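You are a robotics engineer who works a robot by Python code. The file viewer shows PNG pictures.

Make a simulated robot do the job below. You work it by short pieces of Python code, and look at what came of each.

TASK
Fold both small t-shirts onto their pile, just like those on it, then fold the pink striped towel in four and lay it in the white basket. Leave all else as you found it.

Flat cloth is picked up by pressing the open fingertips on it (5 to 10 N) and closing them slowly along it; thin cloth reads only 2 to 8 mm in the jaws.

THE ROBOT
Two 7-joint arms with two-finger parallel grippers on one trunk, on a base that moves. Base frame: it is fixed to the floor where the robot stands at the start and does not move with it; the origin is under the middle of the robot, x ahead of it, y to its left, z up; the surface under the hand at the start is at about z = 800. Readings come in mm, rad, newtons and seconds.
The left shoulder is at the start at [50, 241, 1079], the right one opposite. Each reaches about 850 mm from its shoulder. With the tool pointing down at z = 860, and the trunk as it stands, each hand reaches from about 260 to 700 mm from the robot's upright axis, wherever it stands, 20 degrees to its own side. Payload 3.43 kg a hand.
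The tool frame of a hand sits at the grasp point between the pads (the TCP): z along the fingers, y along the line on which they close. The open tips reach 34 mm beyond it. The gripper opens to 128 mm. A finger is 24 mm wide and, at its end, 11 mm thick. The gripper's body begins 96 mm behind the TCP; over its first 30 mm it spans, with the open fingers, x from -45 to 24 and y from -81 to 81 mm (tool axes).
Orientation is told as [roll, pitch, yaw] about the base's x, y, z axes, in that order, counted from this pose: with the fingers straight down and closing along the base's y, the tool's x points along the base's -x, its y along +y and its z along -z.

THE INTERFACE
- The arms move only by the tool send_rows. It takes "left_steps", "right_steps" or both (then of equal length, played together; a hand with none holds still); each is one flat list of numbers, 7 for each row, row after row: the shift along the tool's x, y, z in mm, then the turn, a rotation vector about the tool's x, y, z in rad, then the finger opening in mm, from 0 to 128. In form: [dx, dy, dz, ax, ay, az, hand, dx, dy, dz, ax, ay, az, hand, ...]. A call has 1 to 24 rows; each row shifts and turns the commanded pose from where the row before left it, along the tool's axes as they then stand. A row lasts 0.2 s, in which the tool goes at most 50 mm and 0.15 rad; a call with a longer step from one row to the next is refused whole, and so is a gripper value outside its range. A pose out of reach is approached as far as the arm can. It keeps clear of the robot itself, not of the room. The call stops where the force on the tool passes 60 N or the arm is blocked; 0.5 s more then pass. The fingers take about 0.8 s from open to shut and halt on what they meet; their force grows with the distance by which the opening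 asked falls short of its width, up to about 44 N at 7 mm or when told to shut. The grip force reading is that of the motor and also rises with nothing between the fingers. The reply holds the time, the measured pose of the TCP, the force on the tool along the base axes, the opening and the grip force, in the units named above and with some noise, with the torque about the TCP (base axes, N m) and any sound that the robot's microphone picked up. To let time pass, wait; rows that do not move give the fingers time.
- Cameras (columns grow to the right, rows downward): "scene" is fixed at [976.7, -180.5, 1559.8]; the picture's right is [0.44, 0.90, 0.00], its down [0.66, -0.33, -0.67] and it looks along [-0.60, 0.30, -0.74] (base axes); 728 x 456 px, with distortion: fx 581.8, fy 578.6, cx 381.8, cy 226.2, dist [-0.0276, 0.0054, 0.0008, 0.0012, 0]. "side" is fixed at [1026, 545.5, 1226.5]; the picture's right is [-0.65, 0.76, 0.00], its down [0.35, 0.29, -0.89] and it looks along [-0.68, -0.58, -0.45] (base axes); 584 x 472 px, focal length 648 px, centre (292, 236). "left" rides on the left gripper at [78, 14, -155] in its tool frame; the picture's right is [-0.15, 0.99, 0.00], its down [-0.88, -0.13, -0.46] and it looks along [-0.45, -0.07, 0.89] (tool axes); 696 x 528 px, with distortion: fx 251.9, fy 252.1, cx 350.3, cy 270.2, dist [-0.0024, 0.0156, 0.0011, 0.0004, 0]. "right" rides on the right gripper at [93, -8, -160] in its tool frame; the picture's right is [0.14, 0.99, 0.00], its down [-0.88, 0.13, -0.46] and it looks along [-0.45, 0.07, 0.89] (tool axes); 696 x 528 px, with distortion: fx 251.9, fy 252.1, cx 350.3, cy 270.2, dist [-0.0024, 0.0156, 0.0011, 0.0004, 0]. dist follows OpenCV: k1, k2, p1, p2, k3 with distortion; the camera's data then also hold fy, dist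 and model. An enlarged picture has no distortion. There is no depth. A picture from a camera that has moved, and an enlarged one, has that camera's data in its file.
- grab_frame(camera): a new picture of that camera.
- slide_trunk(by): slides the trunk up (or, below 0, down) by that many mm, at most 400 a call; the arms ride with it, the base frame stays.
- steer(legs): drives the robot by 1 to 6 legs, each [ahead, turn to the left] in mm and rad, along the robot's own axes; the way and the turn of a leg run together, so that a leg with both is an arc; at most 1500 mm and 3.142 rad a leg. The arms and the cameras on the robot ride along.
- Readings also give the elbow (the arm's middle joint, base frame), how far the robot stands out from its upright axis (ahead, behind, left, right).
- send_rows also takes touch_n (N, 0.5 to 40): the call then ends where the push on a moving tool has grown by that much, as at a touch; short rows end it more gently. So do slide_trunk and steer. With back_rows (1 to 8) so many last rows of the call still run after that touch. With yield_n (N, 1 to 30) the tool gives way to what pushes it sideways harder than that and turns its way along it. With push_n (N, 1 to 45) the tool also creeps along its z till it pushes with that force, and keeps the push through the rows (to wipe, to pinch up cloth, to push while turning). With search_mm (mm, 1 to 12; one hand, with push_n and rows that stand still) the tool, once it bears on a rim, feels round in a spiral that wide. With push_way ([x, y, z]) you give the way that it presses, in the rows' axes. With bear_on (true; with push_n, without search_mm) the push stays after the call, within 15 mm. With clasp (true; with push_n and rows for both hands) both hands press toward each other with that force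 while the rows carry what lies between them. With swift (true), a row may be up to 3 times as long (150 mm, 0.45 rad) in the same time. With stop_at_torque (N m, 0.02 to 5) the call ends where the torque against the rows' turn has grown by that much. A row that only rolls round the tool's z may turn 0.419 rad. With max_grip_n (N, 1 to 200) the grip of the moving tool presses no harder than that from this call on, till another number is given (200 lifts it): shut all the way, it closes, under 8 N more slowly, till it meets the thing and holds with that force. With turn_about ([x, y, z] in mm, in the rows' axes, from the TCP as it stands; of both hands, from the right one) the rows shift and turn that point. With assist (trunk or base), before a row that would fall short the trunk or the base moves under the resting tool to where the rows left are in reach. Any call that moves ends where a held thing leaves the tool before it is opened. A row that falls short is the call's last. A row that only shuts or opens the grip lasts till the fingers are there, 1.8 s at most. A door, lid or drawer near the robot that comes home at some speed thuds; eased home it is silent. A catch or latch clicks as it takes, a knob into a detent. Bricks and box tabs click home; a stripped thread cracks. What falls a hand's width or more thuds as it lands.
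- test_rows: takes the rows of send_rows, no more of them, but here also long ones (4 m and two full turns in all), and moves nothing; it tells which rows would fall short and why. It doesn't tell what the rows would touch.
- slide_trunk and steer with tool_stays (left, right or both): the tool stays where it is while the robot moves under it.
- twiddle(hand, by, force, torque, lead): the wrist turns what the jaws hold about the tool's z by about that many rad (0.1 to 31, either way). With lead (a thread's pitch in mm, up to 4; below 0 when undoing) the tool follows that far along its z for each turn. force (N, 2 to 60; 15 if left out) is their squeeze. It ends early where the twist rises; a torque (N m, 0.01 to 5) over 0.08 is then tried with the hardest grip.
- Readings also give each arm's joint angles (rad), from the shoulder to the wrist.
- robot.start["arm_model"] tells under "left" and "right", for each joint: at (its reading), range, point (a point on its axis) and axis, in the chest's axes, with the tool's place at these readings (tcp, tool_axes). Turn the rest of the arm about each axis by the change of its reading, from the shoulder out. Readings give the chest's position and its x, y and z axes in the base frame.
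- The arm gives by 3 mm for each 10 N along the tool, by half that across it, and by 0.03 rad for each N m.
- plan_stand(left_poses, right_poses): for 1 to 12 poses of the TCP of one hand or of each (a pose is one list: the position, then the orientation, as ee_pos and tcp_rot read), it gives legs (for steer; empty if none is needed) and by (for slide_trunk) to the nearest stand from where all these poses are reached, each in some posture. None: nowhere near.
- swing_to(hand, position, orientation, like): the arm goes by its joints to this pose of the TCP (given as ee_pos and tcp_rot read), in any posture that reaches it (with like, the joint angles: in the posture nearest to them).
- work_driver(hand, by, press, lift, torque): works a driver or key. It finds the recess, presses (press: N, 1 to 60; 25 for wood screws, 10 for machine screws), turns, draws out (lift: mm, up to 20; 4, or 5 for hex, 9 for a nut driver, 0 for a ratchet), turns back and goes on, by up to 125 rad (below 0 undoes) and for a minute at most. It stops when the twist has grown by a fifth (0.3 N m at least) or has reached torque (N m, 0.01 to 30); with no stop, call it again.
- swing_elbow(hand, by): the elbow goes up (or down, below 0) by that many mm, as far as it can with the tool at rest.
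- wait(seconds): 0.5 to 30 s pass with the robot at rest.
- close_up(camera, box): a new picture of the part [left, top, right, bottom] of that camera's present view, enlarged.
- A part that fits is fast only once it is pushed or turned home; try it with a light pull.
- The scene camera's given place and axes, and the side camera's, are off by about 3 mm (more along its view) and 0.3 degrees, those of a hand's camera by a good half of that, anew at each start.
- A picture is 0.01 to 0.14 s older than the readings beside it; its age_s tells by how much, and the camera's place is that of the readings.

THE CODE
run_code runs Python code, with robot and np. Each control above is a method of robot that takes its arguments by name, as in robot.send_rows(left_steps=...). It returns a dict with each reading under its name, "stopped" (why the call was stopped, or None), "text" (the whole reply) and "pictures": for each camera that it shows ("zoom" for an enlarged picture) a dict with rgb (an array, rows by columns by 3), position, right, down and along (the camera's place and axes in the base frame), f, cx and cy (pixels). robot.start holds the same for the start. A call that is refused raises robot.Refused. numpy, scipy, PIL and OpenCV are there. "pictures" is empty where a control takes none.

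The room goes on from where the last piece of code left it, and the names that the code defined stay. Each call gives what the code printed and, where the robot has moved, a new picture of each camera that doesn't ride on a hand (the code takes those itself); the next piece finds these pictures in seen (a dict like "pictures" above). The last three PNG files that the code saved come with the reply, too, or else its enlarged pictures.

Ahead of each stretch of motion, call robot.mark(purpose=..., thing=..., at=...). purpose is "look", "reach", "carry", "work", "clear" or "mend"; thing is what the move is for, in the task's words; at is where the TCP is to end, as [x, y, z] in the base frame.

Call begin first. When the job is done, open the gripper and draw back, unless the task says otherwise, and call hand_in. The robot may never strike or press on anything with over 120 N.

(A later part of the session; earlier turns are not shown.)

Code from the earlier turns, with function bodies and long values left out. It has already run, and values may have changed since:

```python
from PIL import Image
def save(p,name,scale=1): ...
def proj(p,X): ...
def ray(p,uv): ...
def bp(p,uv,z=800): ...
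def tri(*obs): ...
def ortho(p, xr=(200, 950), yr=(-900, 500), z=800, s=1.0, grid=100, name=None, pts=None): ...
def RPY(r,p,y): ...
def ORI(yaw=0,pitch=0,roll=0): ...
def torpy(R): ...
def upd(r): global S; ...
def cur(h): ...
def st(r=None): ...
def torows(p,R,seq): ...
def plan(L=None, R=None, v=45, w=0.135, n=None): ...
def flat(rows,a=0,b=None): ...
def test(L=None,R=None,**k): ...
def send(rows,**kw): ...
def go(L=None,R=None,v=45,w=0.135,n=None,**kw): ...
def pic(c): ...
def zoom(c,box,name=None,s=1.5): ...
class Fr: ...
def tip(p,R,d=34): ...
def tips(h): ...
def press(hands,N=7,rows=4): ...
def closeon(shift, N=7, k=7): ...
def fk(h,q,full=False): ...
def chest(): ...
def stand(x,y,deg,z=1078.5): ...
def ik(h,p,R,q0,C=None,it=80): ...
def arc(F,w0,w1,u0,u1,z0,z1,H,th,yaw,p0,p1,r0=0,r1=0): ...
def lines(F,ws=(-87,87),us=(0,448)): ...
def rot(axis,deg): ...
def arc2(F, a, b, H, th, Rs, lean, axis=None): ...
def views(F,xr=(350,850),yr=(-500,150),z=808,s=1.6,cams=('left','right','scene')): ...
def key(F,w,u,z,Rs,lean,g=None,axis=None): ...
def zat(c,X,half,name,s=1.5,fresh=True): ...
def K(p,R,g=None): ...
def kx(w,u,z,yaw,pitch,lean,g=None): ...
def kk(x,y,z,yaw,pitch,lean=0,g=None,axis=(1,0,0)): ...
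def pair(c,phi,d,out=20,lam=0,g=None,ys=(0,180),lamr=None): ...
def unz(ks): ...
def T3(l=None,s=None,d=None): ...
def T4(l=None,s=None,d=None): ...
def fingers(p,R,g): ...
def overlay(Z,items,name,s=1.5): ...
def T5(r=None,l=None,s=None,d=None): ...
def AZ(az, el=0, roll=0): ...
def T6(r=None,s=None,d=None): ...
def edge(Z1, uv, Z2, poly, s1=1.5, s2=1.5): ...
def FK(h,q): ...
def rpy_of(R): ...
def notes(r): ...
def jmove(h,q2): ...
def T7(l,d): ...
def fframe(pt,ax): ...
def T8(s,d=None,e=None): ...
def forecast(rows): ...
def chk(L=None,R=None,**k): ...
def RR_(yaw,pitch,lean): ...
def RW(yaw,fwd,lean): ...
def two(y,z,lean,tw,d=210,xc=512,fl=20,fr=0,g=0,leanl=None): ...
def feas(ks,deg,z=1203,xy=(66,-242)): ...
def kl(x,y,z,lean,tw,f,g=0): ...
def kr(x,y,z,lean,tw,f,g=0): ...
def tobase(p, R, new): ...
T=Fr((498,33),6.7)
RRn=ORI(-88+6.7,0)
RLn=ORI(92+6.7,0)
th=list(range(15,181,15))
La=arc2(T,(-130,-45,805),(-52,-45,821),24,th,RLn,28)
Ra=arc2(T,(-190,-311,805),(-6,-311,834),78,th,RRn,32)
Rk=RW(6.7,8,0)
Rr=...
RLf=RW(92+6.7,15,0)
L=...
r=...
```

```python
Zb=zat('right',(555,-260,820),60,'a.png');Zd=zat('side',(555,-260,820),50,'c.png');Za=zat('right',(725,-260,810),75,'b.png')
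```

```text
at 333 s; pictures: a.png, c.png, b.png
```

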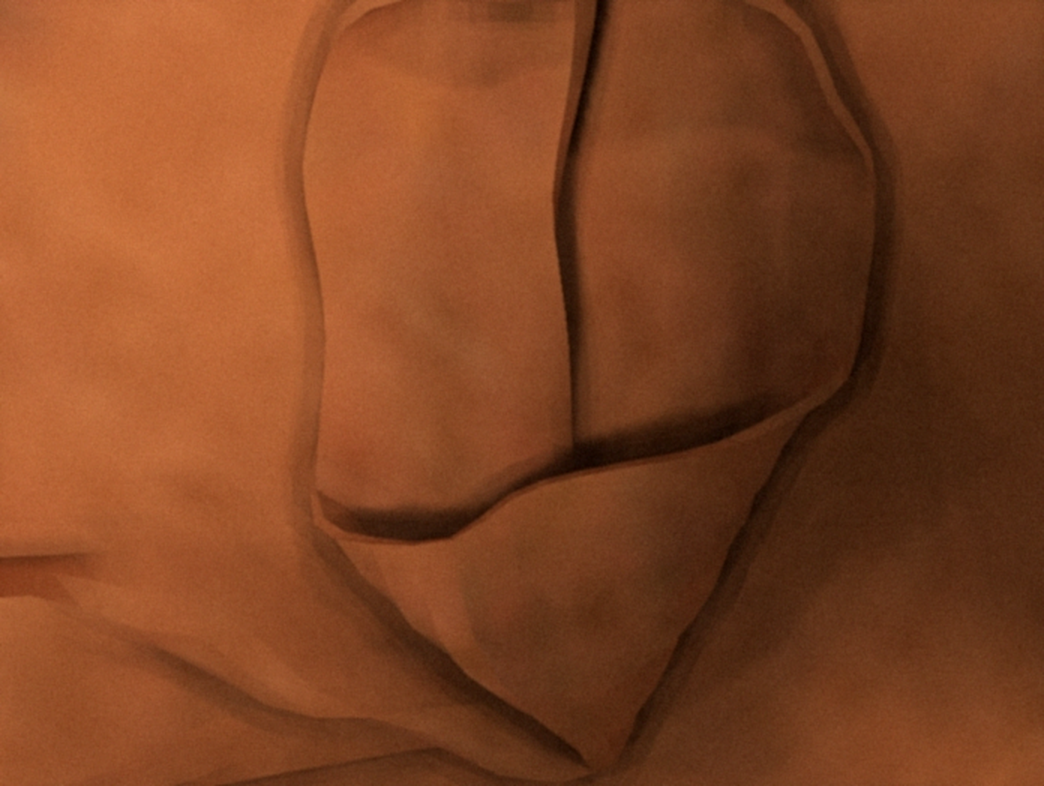

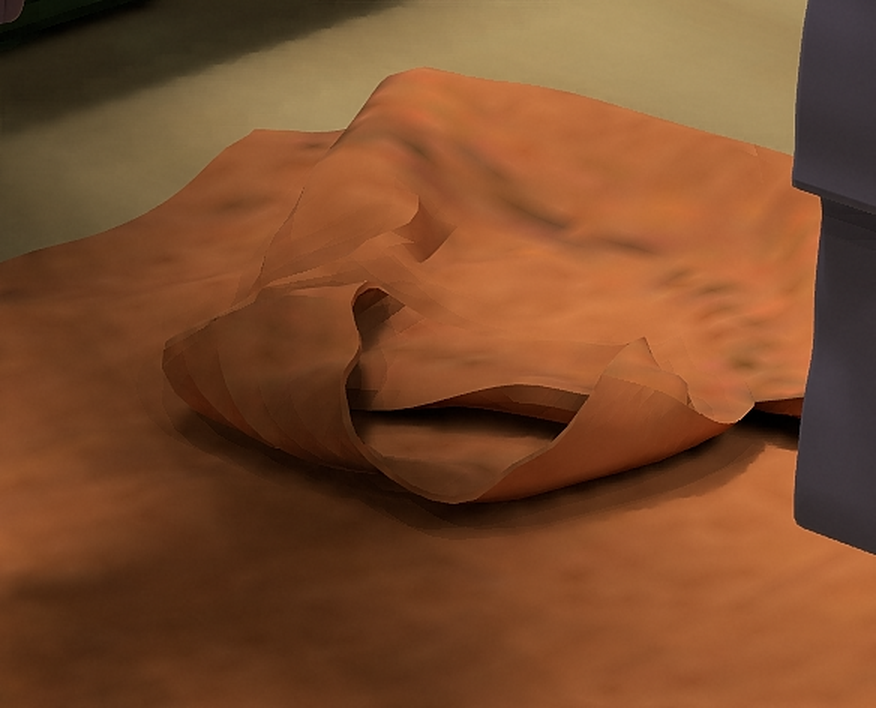

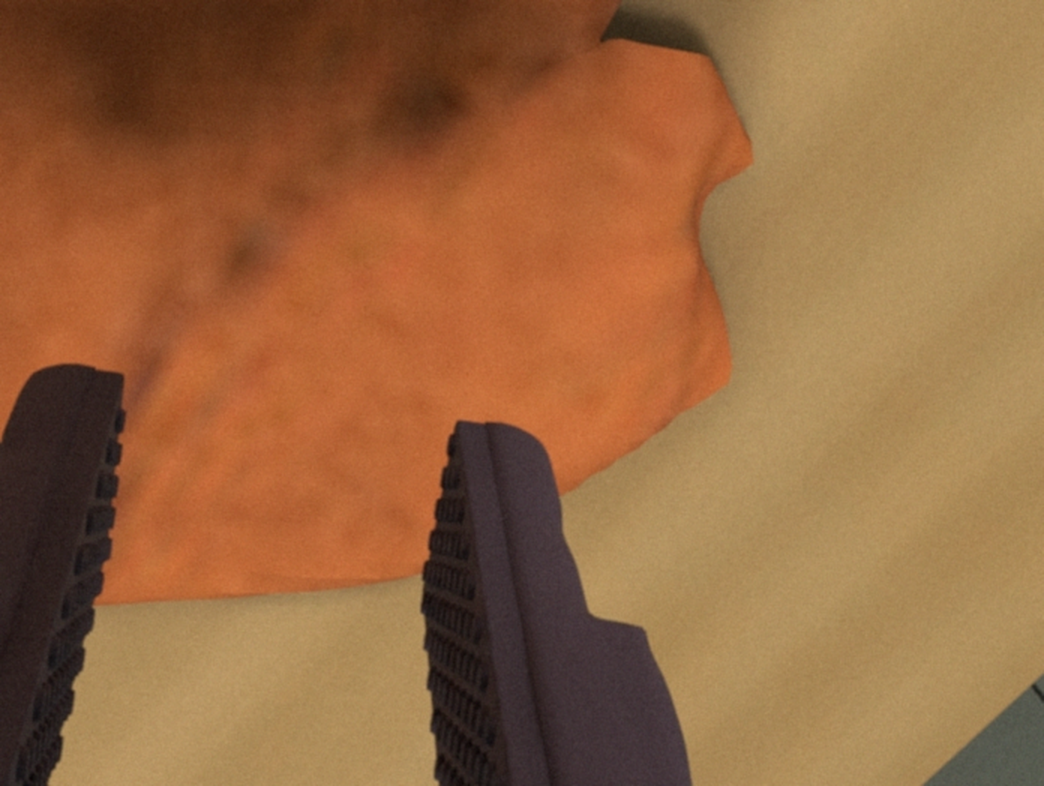

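```python
Rb=RW(-70,0,0);RRf=RW(-88+6.7-6,6,0);RLf=ORI(92+6.7,0)
print(T.inv(np.array([748,-270,0.])),T.inv(np.array([657,7,0.])),T.inv(np.array([523,-255,0.])))
Rr=[K(T(-32,-288,850),Rb,0),K(T(-32,-288,815),Rb,0),K(T(10,-288,813),Rb,0),K(T(55,-288,813),Rb,0),K(T(100,-300,850),Rb,15),K(T(199,-330,860),RRf,30)]
L=[(None,None,None)]*4+[K(T(135,-45,885),RW(98.7,8,0),28),K(T(139,-45,860),RLf,28)]
if chk(L+[K(T(139,-45,805),RLf,28)],Rr+[K(T(199,-330,805),RRf,30)],v=[45,20,22,22,35,45,30]):
    robot.mark(purpose='work',thing='orange t-shirt',at=[float(v) for v in Rr[3][0]])
    r=go(L,Rr,v=[45,20,22,22,35,45]);notes(r);st()
    Za=zat('right',T(199,-330,805),110,None);overlay(Za,[(T(199,-330,805),RRf,30)],'a.png')
    Zb=zat('left',T(139,-45,805),110,None);overlay(Zb,[(T(139,-45,805),RLf,28)],'b.png');Zd=zat('side',(540,-250,815),90,'c.png');
```

```text
[ 212.9 -330.1] [154.9 -44.4] [  -8.8 -288.9]
18 rows; every row is in reach
   left lowest elbow (17, array([ 402.,  153., 1181.])) limit margin (np.float64(0.64), 'j3', 17) q end [ 1.52  0.45 -1.92  1.21 -1.48  1.2  -0.79]
   right lowest elbow (17, array([ 499., -470., 1165.])) limit margin (np.float64(0.56), 'j2', 17) q end [ 1.47  0.16 -1.89  0.87 -1.52  1.18 -0.75]
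  ! left joints allow a turn about the tool's z of: [2.094, -3.84]
  ! right joints allow a turn about the tool's z of: [3.665, -2.269]
  ! stops so far: 2
t 336.3 stop None base [112.4, -244.2, 0.122] chest [111.8, -244.5, 1202.9]
  left [641.9   5.2 893.5] rpy [ 0.   0.  98.7] F [-1.9 -0.1  1.6] w 27.1 gf 0.0 elb [398.0, 162.0, 1208.0] q [ 1.61  0.49 -1.88  1.27 -1.45  1.3  -0.78]
  right [ 730.1 -271.4  893.3] rpy [  5.8  -0.3 -87.2] F [-2.7 -1.9 -0.8] w 30.0 gf 0.2 elb [501.0, -482.0, 1193.0] q [ 1.56  0.2  -1.84  0.96 -1.51  1.28 -0.73]
at 336 s; pictures: scene, side, a.png, b.png, c.png
```

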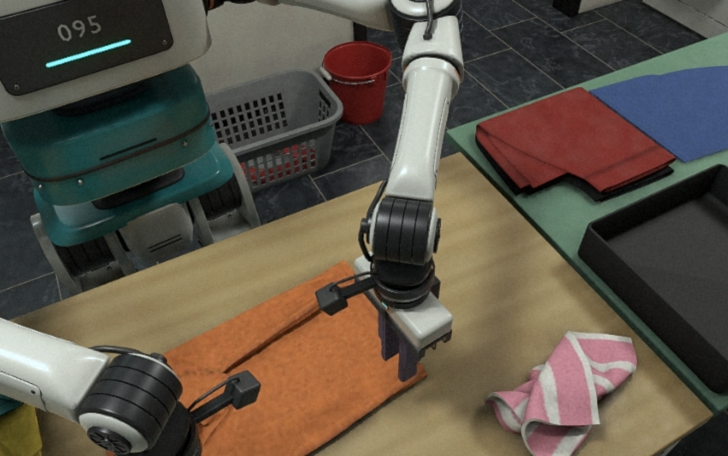

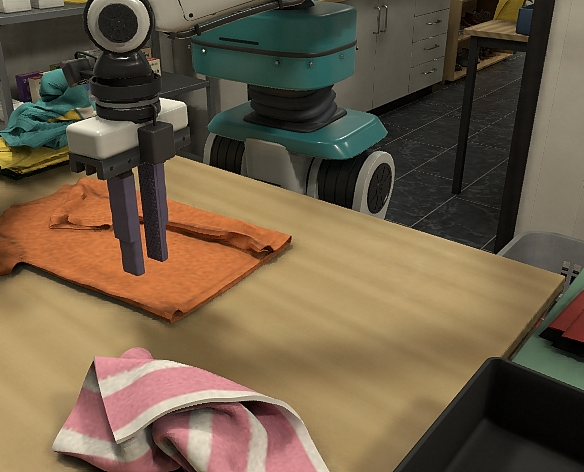

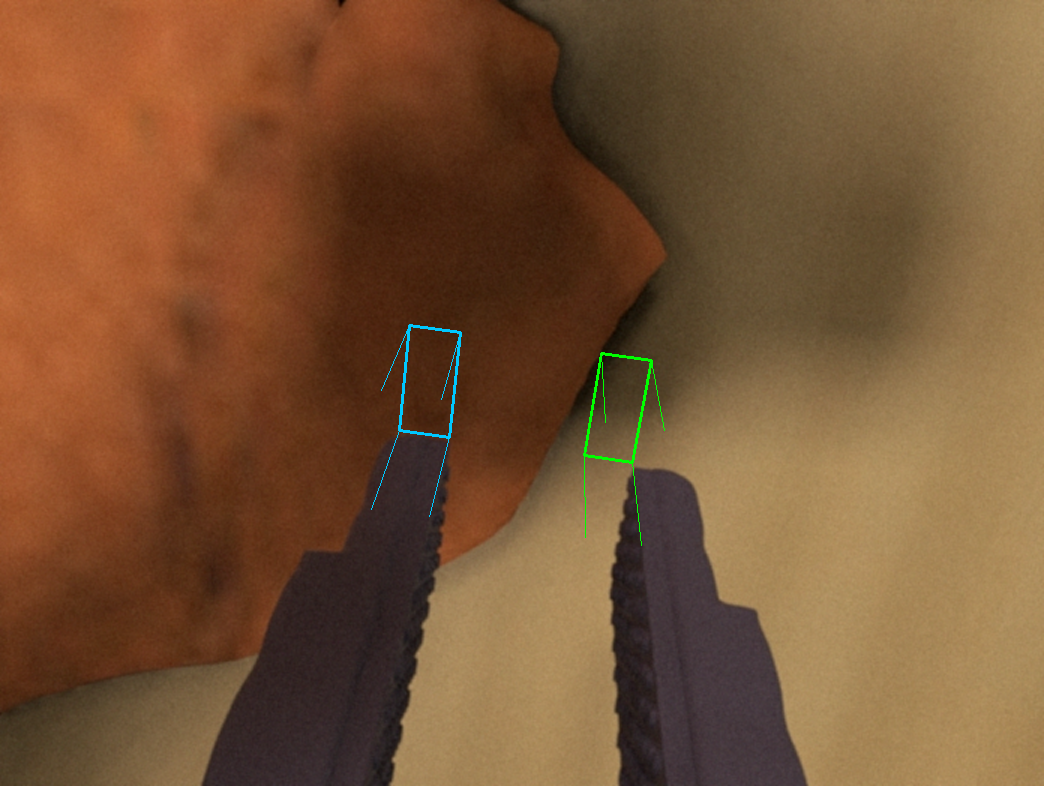

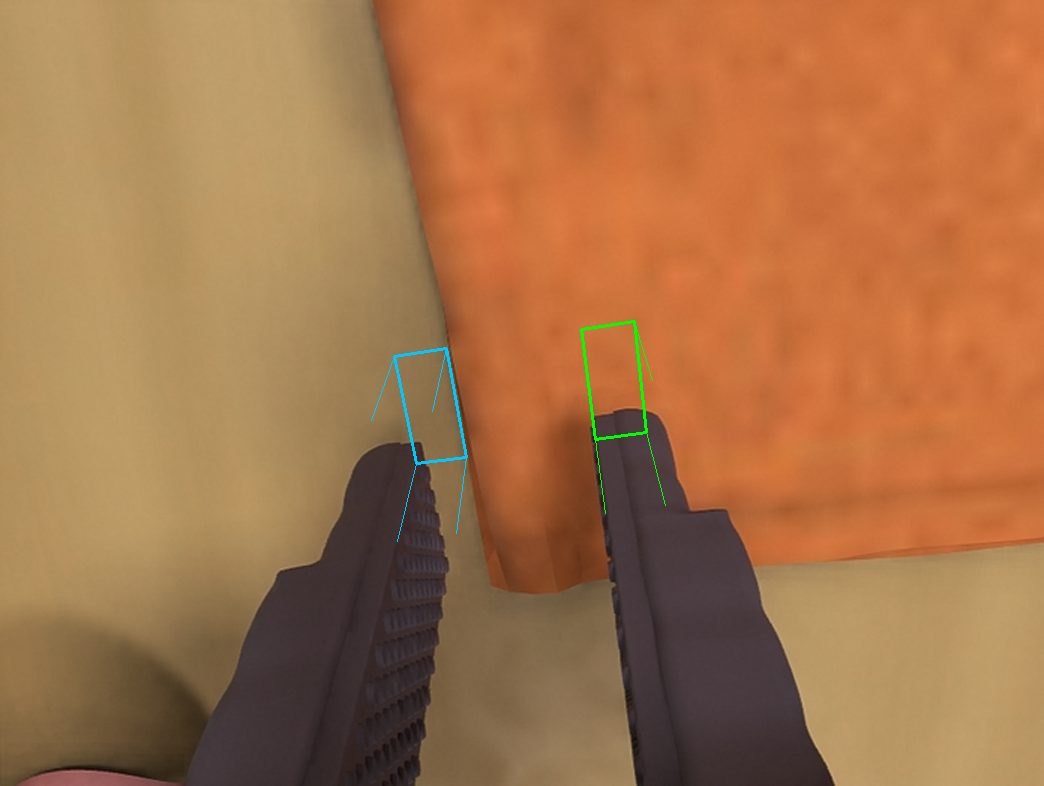

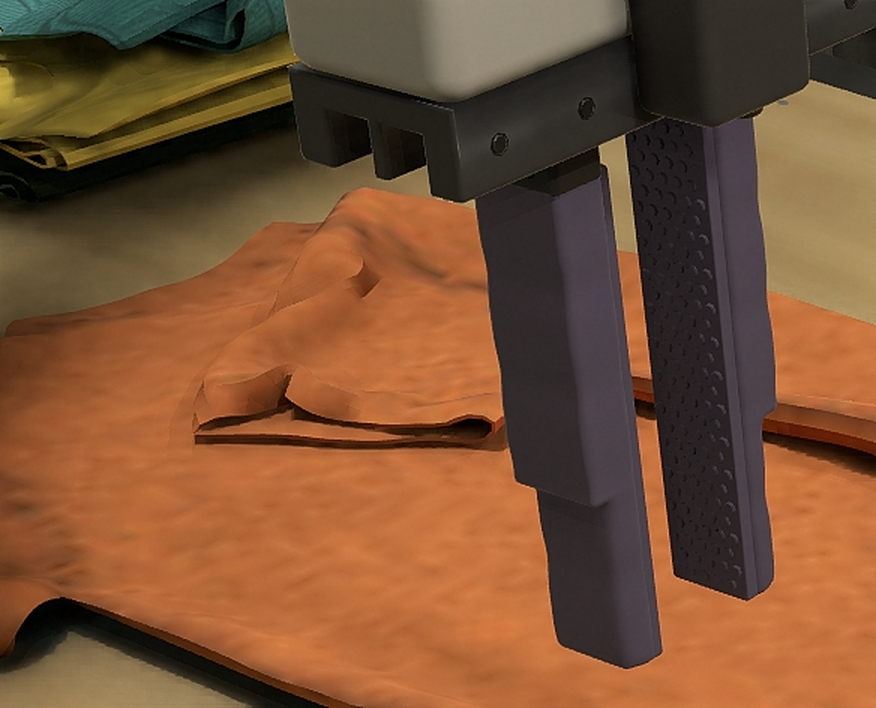

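```python
RRf=RW(-94,5,0)
L=[K(T(140,-45,825),RLf,29),K(T(140,-45,805),RLf,29)];Rr=[K(T(199,-327,828),RRf,32),K(T(199,-327,808),RRf,32)]
robot.mark(purpose='reach',thing='orange t-shirt',at=[float(v) for v in Rr[-1][0]])
r=go(L,Rr,v=[35,12]);notes(r)
r=press(['left','right'],N=7,rows=4);r=closeon({'left':11,'right':-12},N=7);notes(r);st();print(T.inv(tips('left')),T.inv(tips('right')),tips('right')[2])
zat('left',tips('left'),110,'a.png');zat('right',tips('right'),110,'b.png');
```

```text
! left joints allow a turn about the tool's z of: [2.094, -3.84]
  ! right joints allow a turn about the tool's z of: [3.665, -2.269]
  ! stops so far: 2
  ! left joints allow a turn about the tool's z of: [2.269, -3.665]
  ! right joints allow a turn about the tool's z of: [3.491, -2.269]
  ! stops so far: 2
t 340.7 stop None base [112.4, -244.3, 0.122] chest [110.9, -244.9, 1203.2]
  left [632.5   1.9 836.2] rpy [-1.   0.1 98.7] F [-0.6  1.8  9.2] w 2.6 gf 21.7 elb [399.0, 159.0, 1183.0] q [ 1.52  0.48 -1.94  1.27 -1.5   1.17 -0.74]
  right [ 721.8 -268.1  838.8] rpy [  5.5   0.2 -93.7] F [ 1.  -0.4  5.8] w 3.3 gf 6.3 elb [499.0, -472.0, 1163.0] q [ 1.46  0.16 -1.87  0.9  -1.54  1.2  -0.62]
[130.5 -46.6] [ 190.4 -325.6] 804.9567040082645
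at 341 s; pictures: scene, side, a.png, b.png
```

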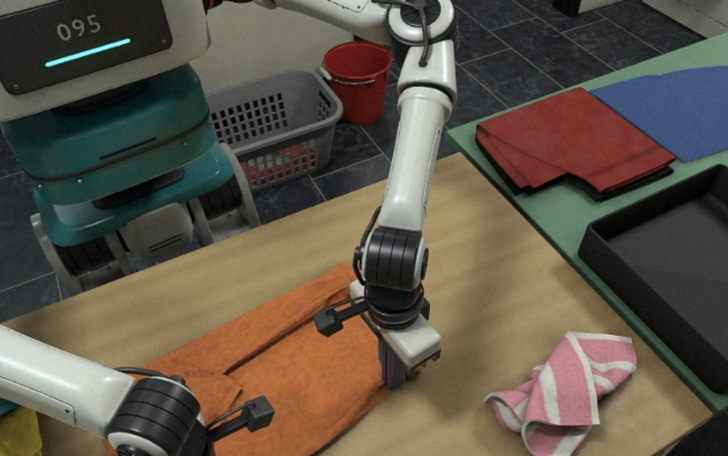

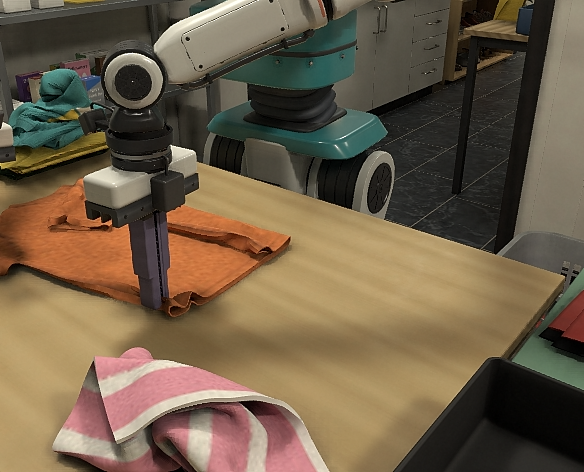

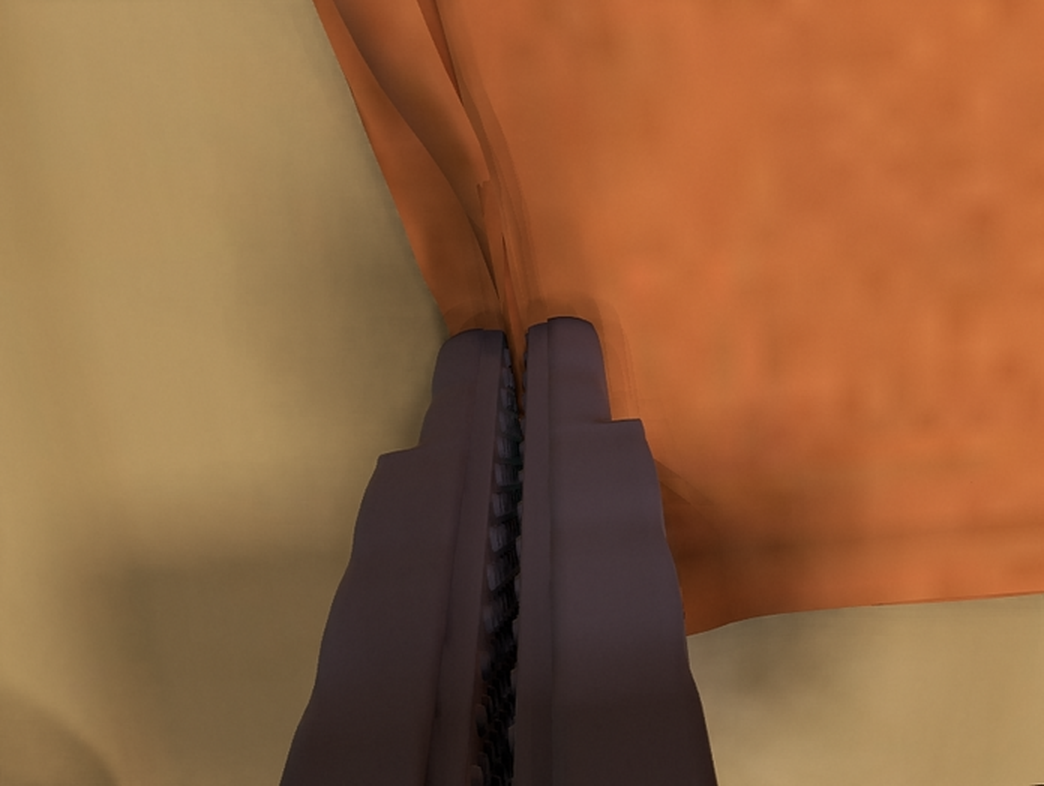

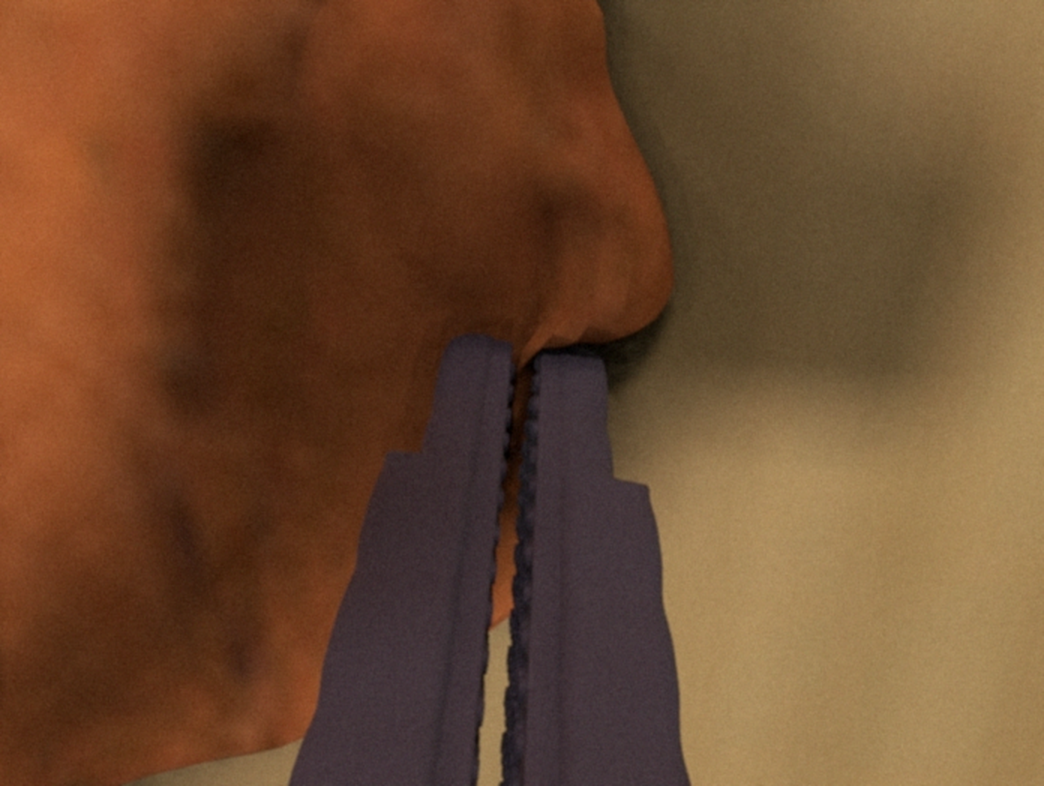

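```python
La=arc2(T,(130,-46,805),(54,-46,822),24,th,RLf,-35);Ra=arc2(T,(190,-326,806),(8,-326,840),78,th,RRf,-45)
if chk(La,Ra):
    robot.mark(purpose='work',thing='orange t-shirt',at=[float(v) for v in Ra[-1][0]])
    r=go(La,Ra);notes(r);st()
    ortho(pic('right'),(400,750),(-430,-130),812,2.6,50,'a.png',lines(T,us=(-437,0)));ortho(pic('scene'),(330,750),(-430,100),812,2.2,50,'b.png',lines(T,us=(-437,0)));zat('side',(560,-180,815),170,'c.png');
```

```text
12 rows; every row is in reach
   left lowest elbow (11, array([ 336.,  233., 1183.])) limit margin (np.float64(0.22), 'j5', 11) q end [ 1.53  0.78 -2.14  2.18 -2.64  1.16  0.26]
   right lowest elbow (11, array([ 497., -512., 1171.])) limit margin (np.float64(0.02), 'j5', 11) q end [ 1.51  0.28 -2.32  2.27 -2.84  1.65  0.96]
  ! left joints allow a turn about the tool's z of: [3.665, -3.491]
  ! right joints allow a turn about the tool's z of: [2.094, -4.363]
  ! stops so far: 2
t 343.6 stop None base [112.4, -244.2, 0.122] chest [112.0, -244.5, 1204.0]
  left [536.3  -8.4 847.1] rpy [-34.1   1.   98.4] F [-2.2  0.6 -0.9] w 2.3 gf 21.5 elb [338.0, 233.0, 1182.9] q [ 1.53  0.78 -2.14  2.18 -2.63  1.16  0.26]
  right [ 516.6 -291.3  858.5] rpy [ 49.1   7.9 -90.9] F [-1.3 -1.4  0.5] w 2.3 gf 44.5 elb [496.0, -516.0, 1163.0] q [ 1.48  0.29 -2.3   2.27 -2.86  1.65  0.94]
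at 345 s; pictures: scene, side, a.png, b.png, c.png
```

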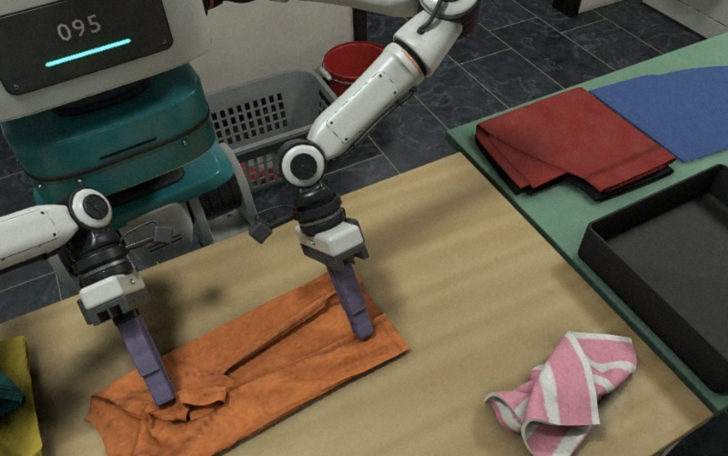

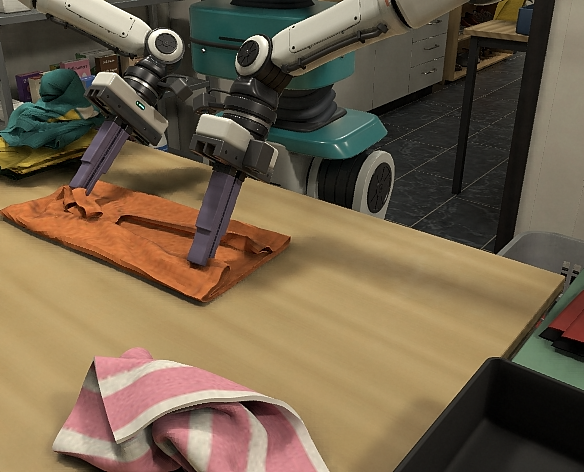

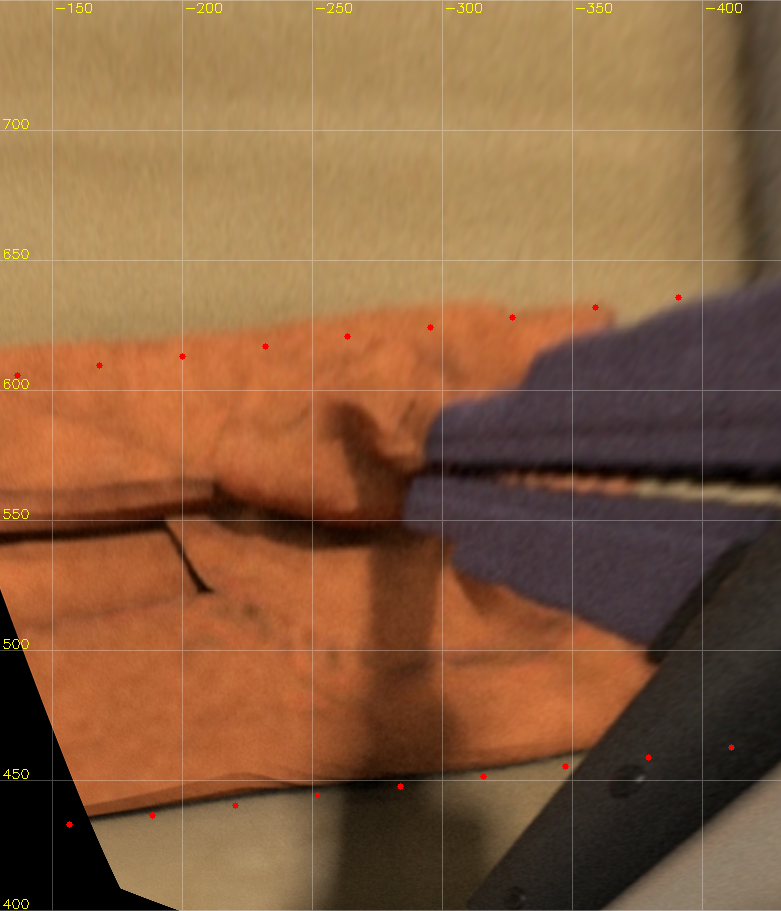

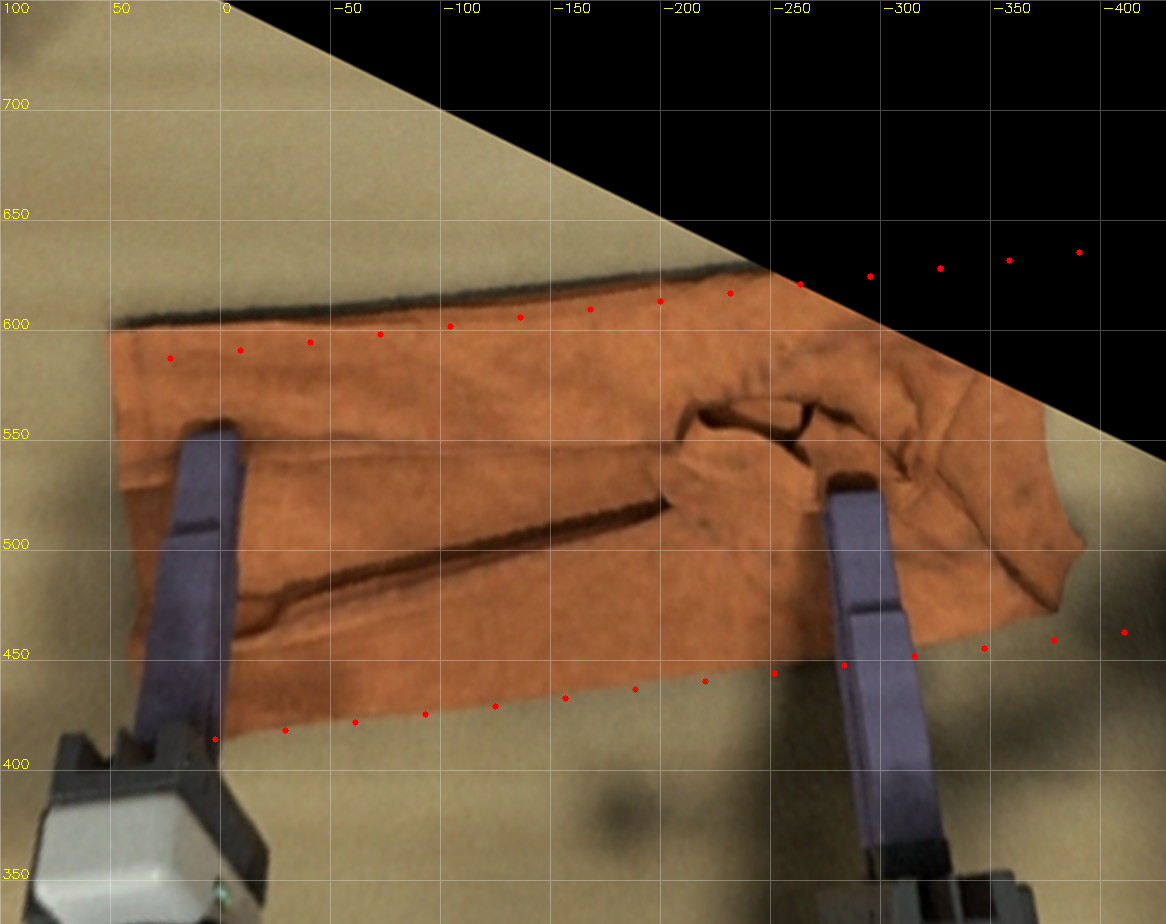

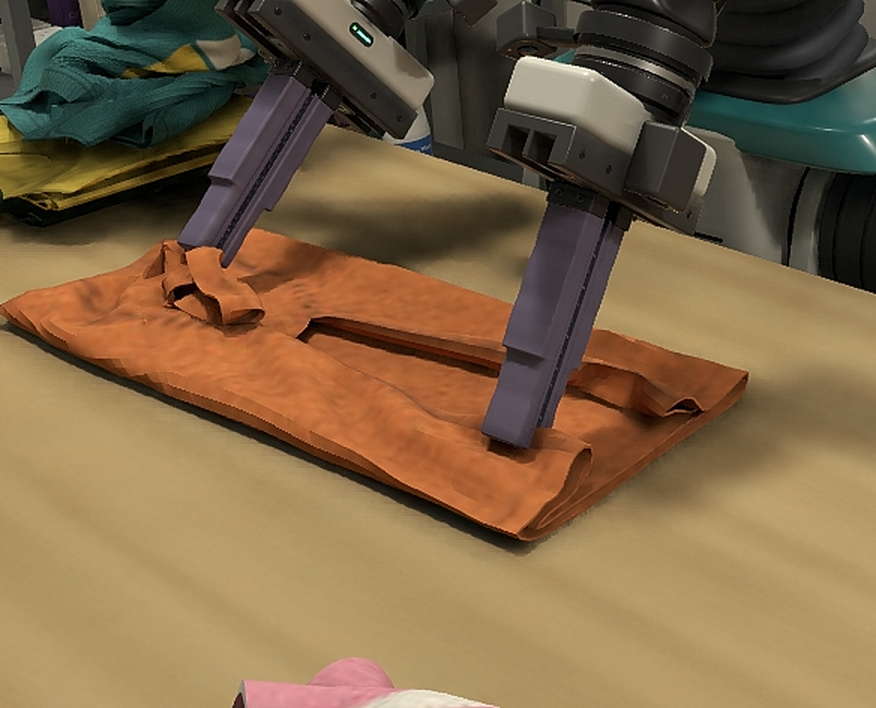

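```python
st()
```

```text
t 343.6 stop None base [112.4, -244.2, 0.122] chest [112.0, -244.5, 1204.0]
  left [536.3  -8.4 847.1] rpy [-34.1   1.   98.4] F [-2.2  0.6 -0.9] w 2.3 gf 21.5 elb [338.0, 233.0, 1182.9] q [ 1.53  0.78 -2.14  2.18 -2.63  1.16  0.26]
  right [ 516.6 -291.3  858.5] rpy [ 49.1   7.9 -90.9] F [-1.3 -1.4  0.5] w 2.3 gf 44.5 elb [496.0, -516.0, 1163.0] q [ 1.48  0.29 -2.3   2.27 -2.86  1.65  0.94]
at 345 s; pictures: none, as the robot has not moved
```

```python
p=pic('scene');im=ortho(p,(230,900),(-720,200),z=808,s=1.2,name='a.png',pts=lines(T,us=(-437,0)))
zat('scene',T(0,-200,810),170,'b.png')
zat('side',T(0,-200,810),170,'c.png')
```

```text
at 345 s; pictures: a.png, b.png, c.png
```

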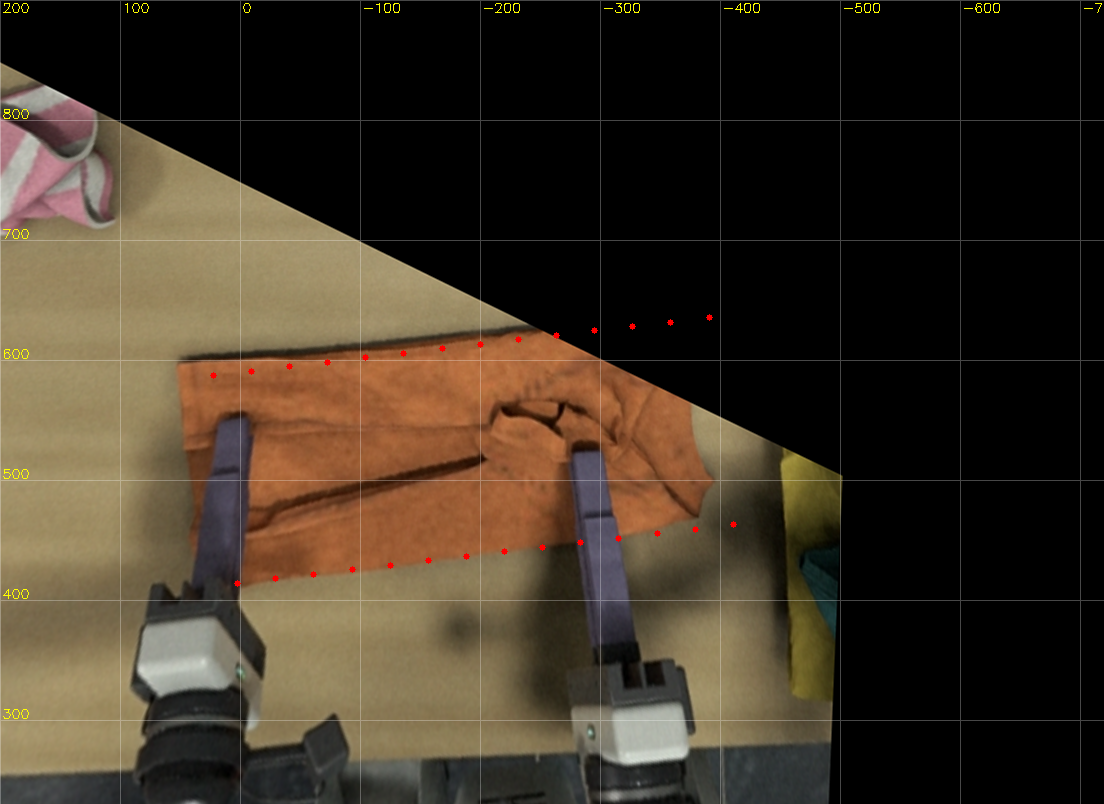

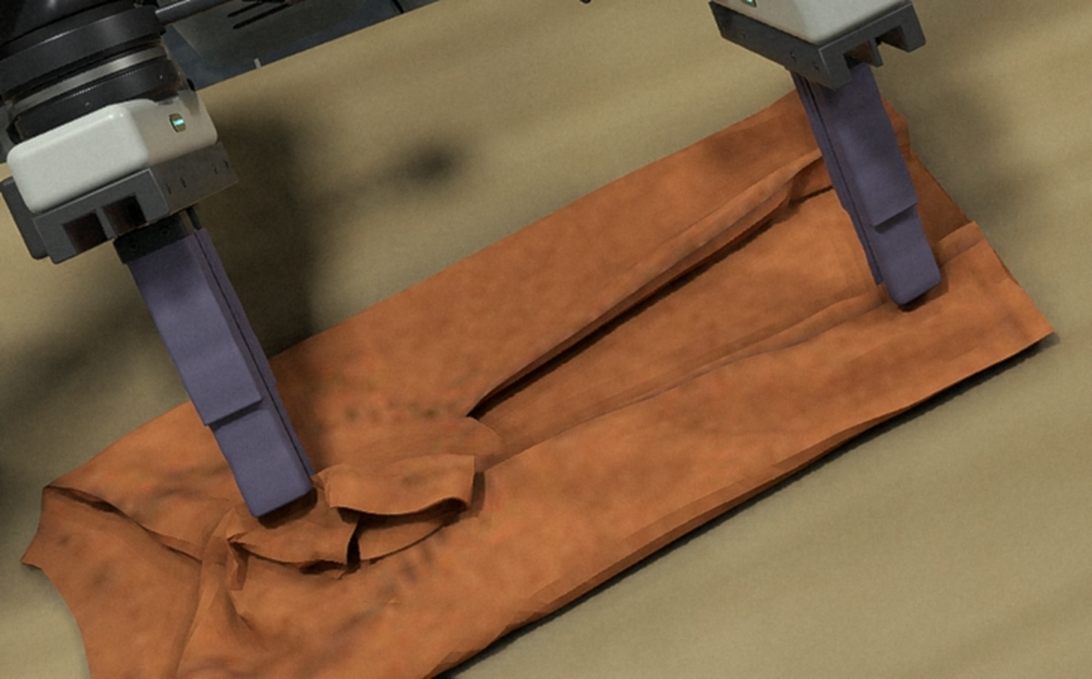

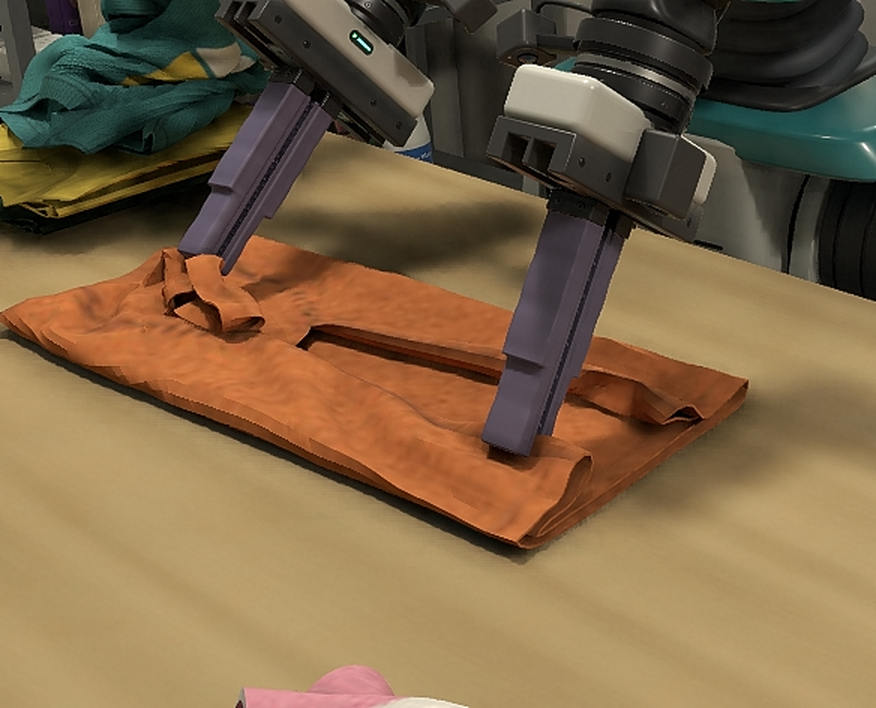

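```python
pr=pic('right');pl_=pic('left')
a=ortho(pr,(380,720),(-460,120),z=808,s=1.5,pts=lines(T,us=(-437,0)))
b=ortho(pl_,(380,720),(-460,120),z=808,s=1.5,pts=lines(T,us=(-437,0)))
c=ortho(pic('side'),(380,720),(-460,120),z=808,s=1.5,pts=lines(T,us=(-437,0)))
Image.fromarray(a).save('a.png');Image.fromarray(b).save('b.png');Image.fromarray(c).save('c.png')
```

```text
at 345 s; pictures: a.png, b.png, c.png
```

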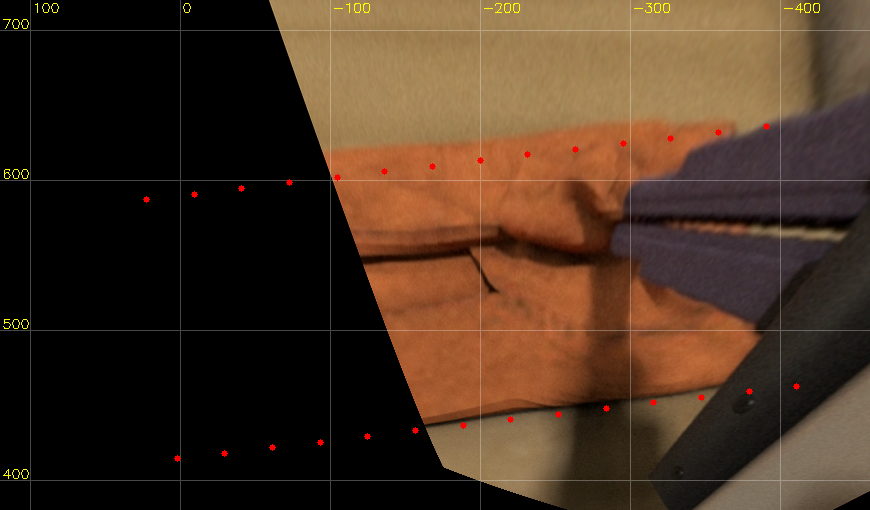

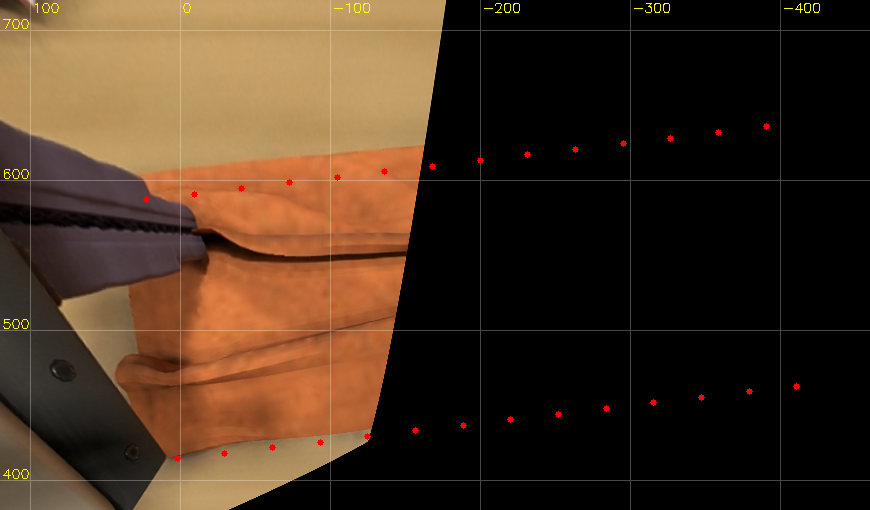

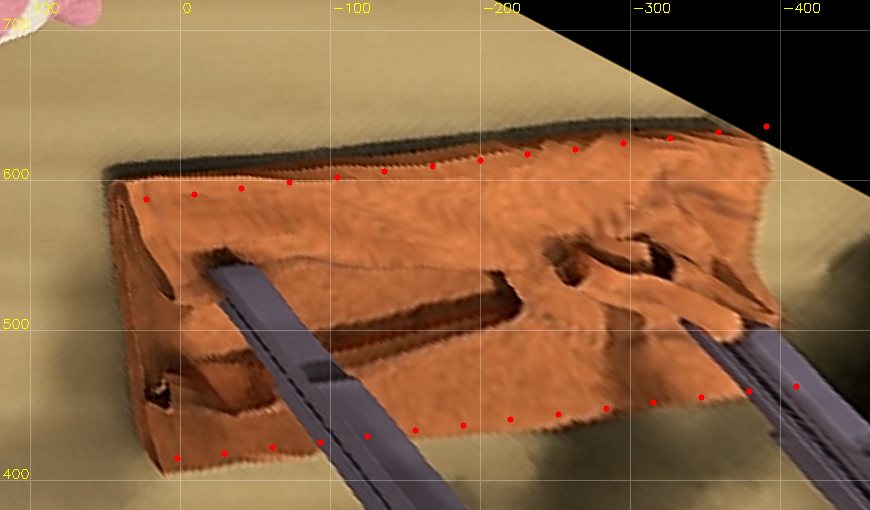

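```python
L=[key(T,33,-46,821,RLf,-35)];R=[key(T,-12,-326,836,RRf,-45)]
if chk(L,R,v=20):
    robot.mark(purpose='work',thing='orange t-shirt',at=[float(v) for v in R[-1][0]])
    r=go(L,R,v=12);notes(r);st()
    p=pic('scene');im=ortho(p,(330,720),(-480,120),z=808,s=1.6,name='a.png',pts=lines(T,us=(-437,0)))
    zat('side',T(0,-200,810),170,'c.png')
    ortho(pic('right'),(380,720),(-460,120),z=808,s=1.5,pts=lines(T,us=(-437,0)),name='b.png')
```

```text
1 rows; every row is in reach
   left lowest elbow (0, array([ 334.,  236., 1179.])) limit margin (np.float64(0.17), 'j5', 0) q end [ 1.51  0.79 -2.15  2.25 -2.69  1.21  0.3 ]
   right lowest elbow (0, array([ 499., -495., 1167.])) limit margin (np.float64(0.02), 'j5', 0) q end [ 1.5   0.22 -2.37  2.3  -2.84  1.71  1.04]
  ! left joints allow a turn about the tool's z of: [3.665, -3.316]
  ! right joints allow a turn about the tool's z of: [1.92, -4.363]
  ! stops so far: 2
t 346.0 stop None base [112.4, -244.2, 0.122] chest [112.0, -244.6, 1203.3]
  left [516.8 -11.  848.3] rpy [-35.    1.1  98.3] F [-1.2  0.2 -1.8] w 2.3 gf 21.1 elb [333.0, 237.0, 1178.0] q [ 1.51  0.8  -2.15  2.25 -2.69  1.21  0.3 ]
  right [ 497.8 -295.8  857.6] rpy [ 49.3   7.6 -90.8] F [ 0.2 -1.5 -0.9] w 2.3 gf 44.4 elb [498.0, -502.0, 1161.0] q [ 1.48  0.25 -2.34  2.31 -2.85  1.72  1.01]
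at 346 s; pictures: scene, side, a.png, c.png, b.png
```

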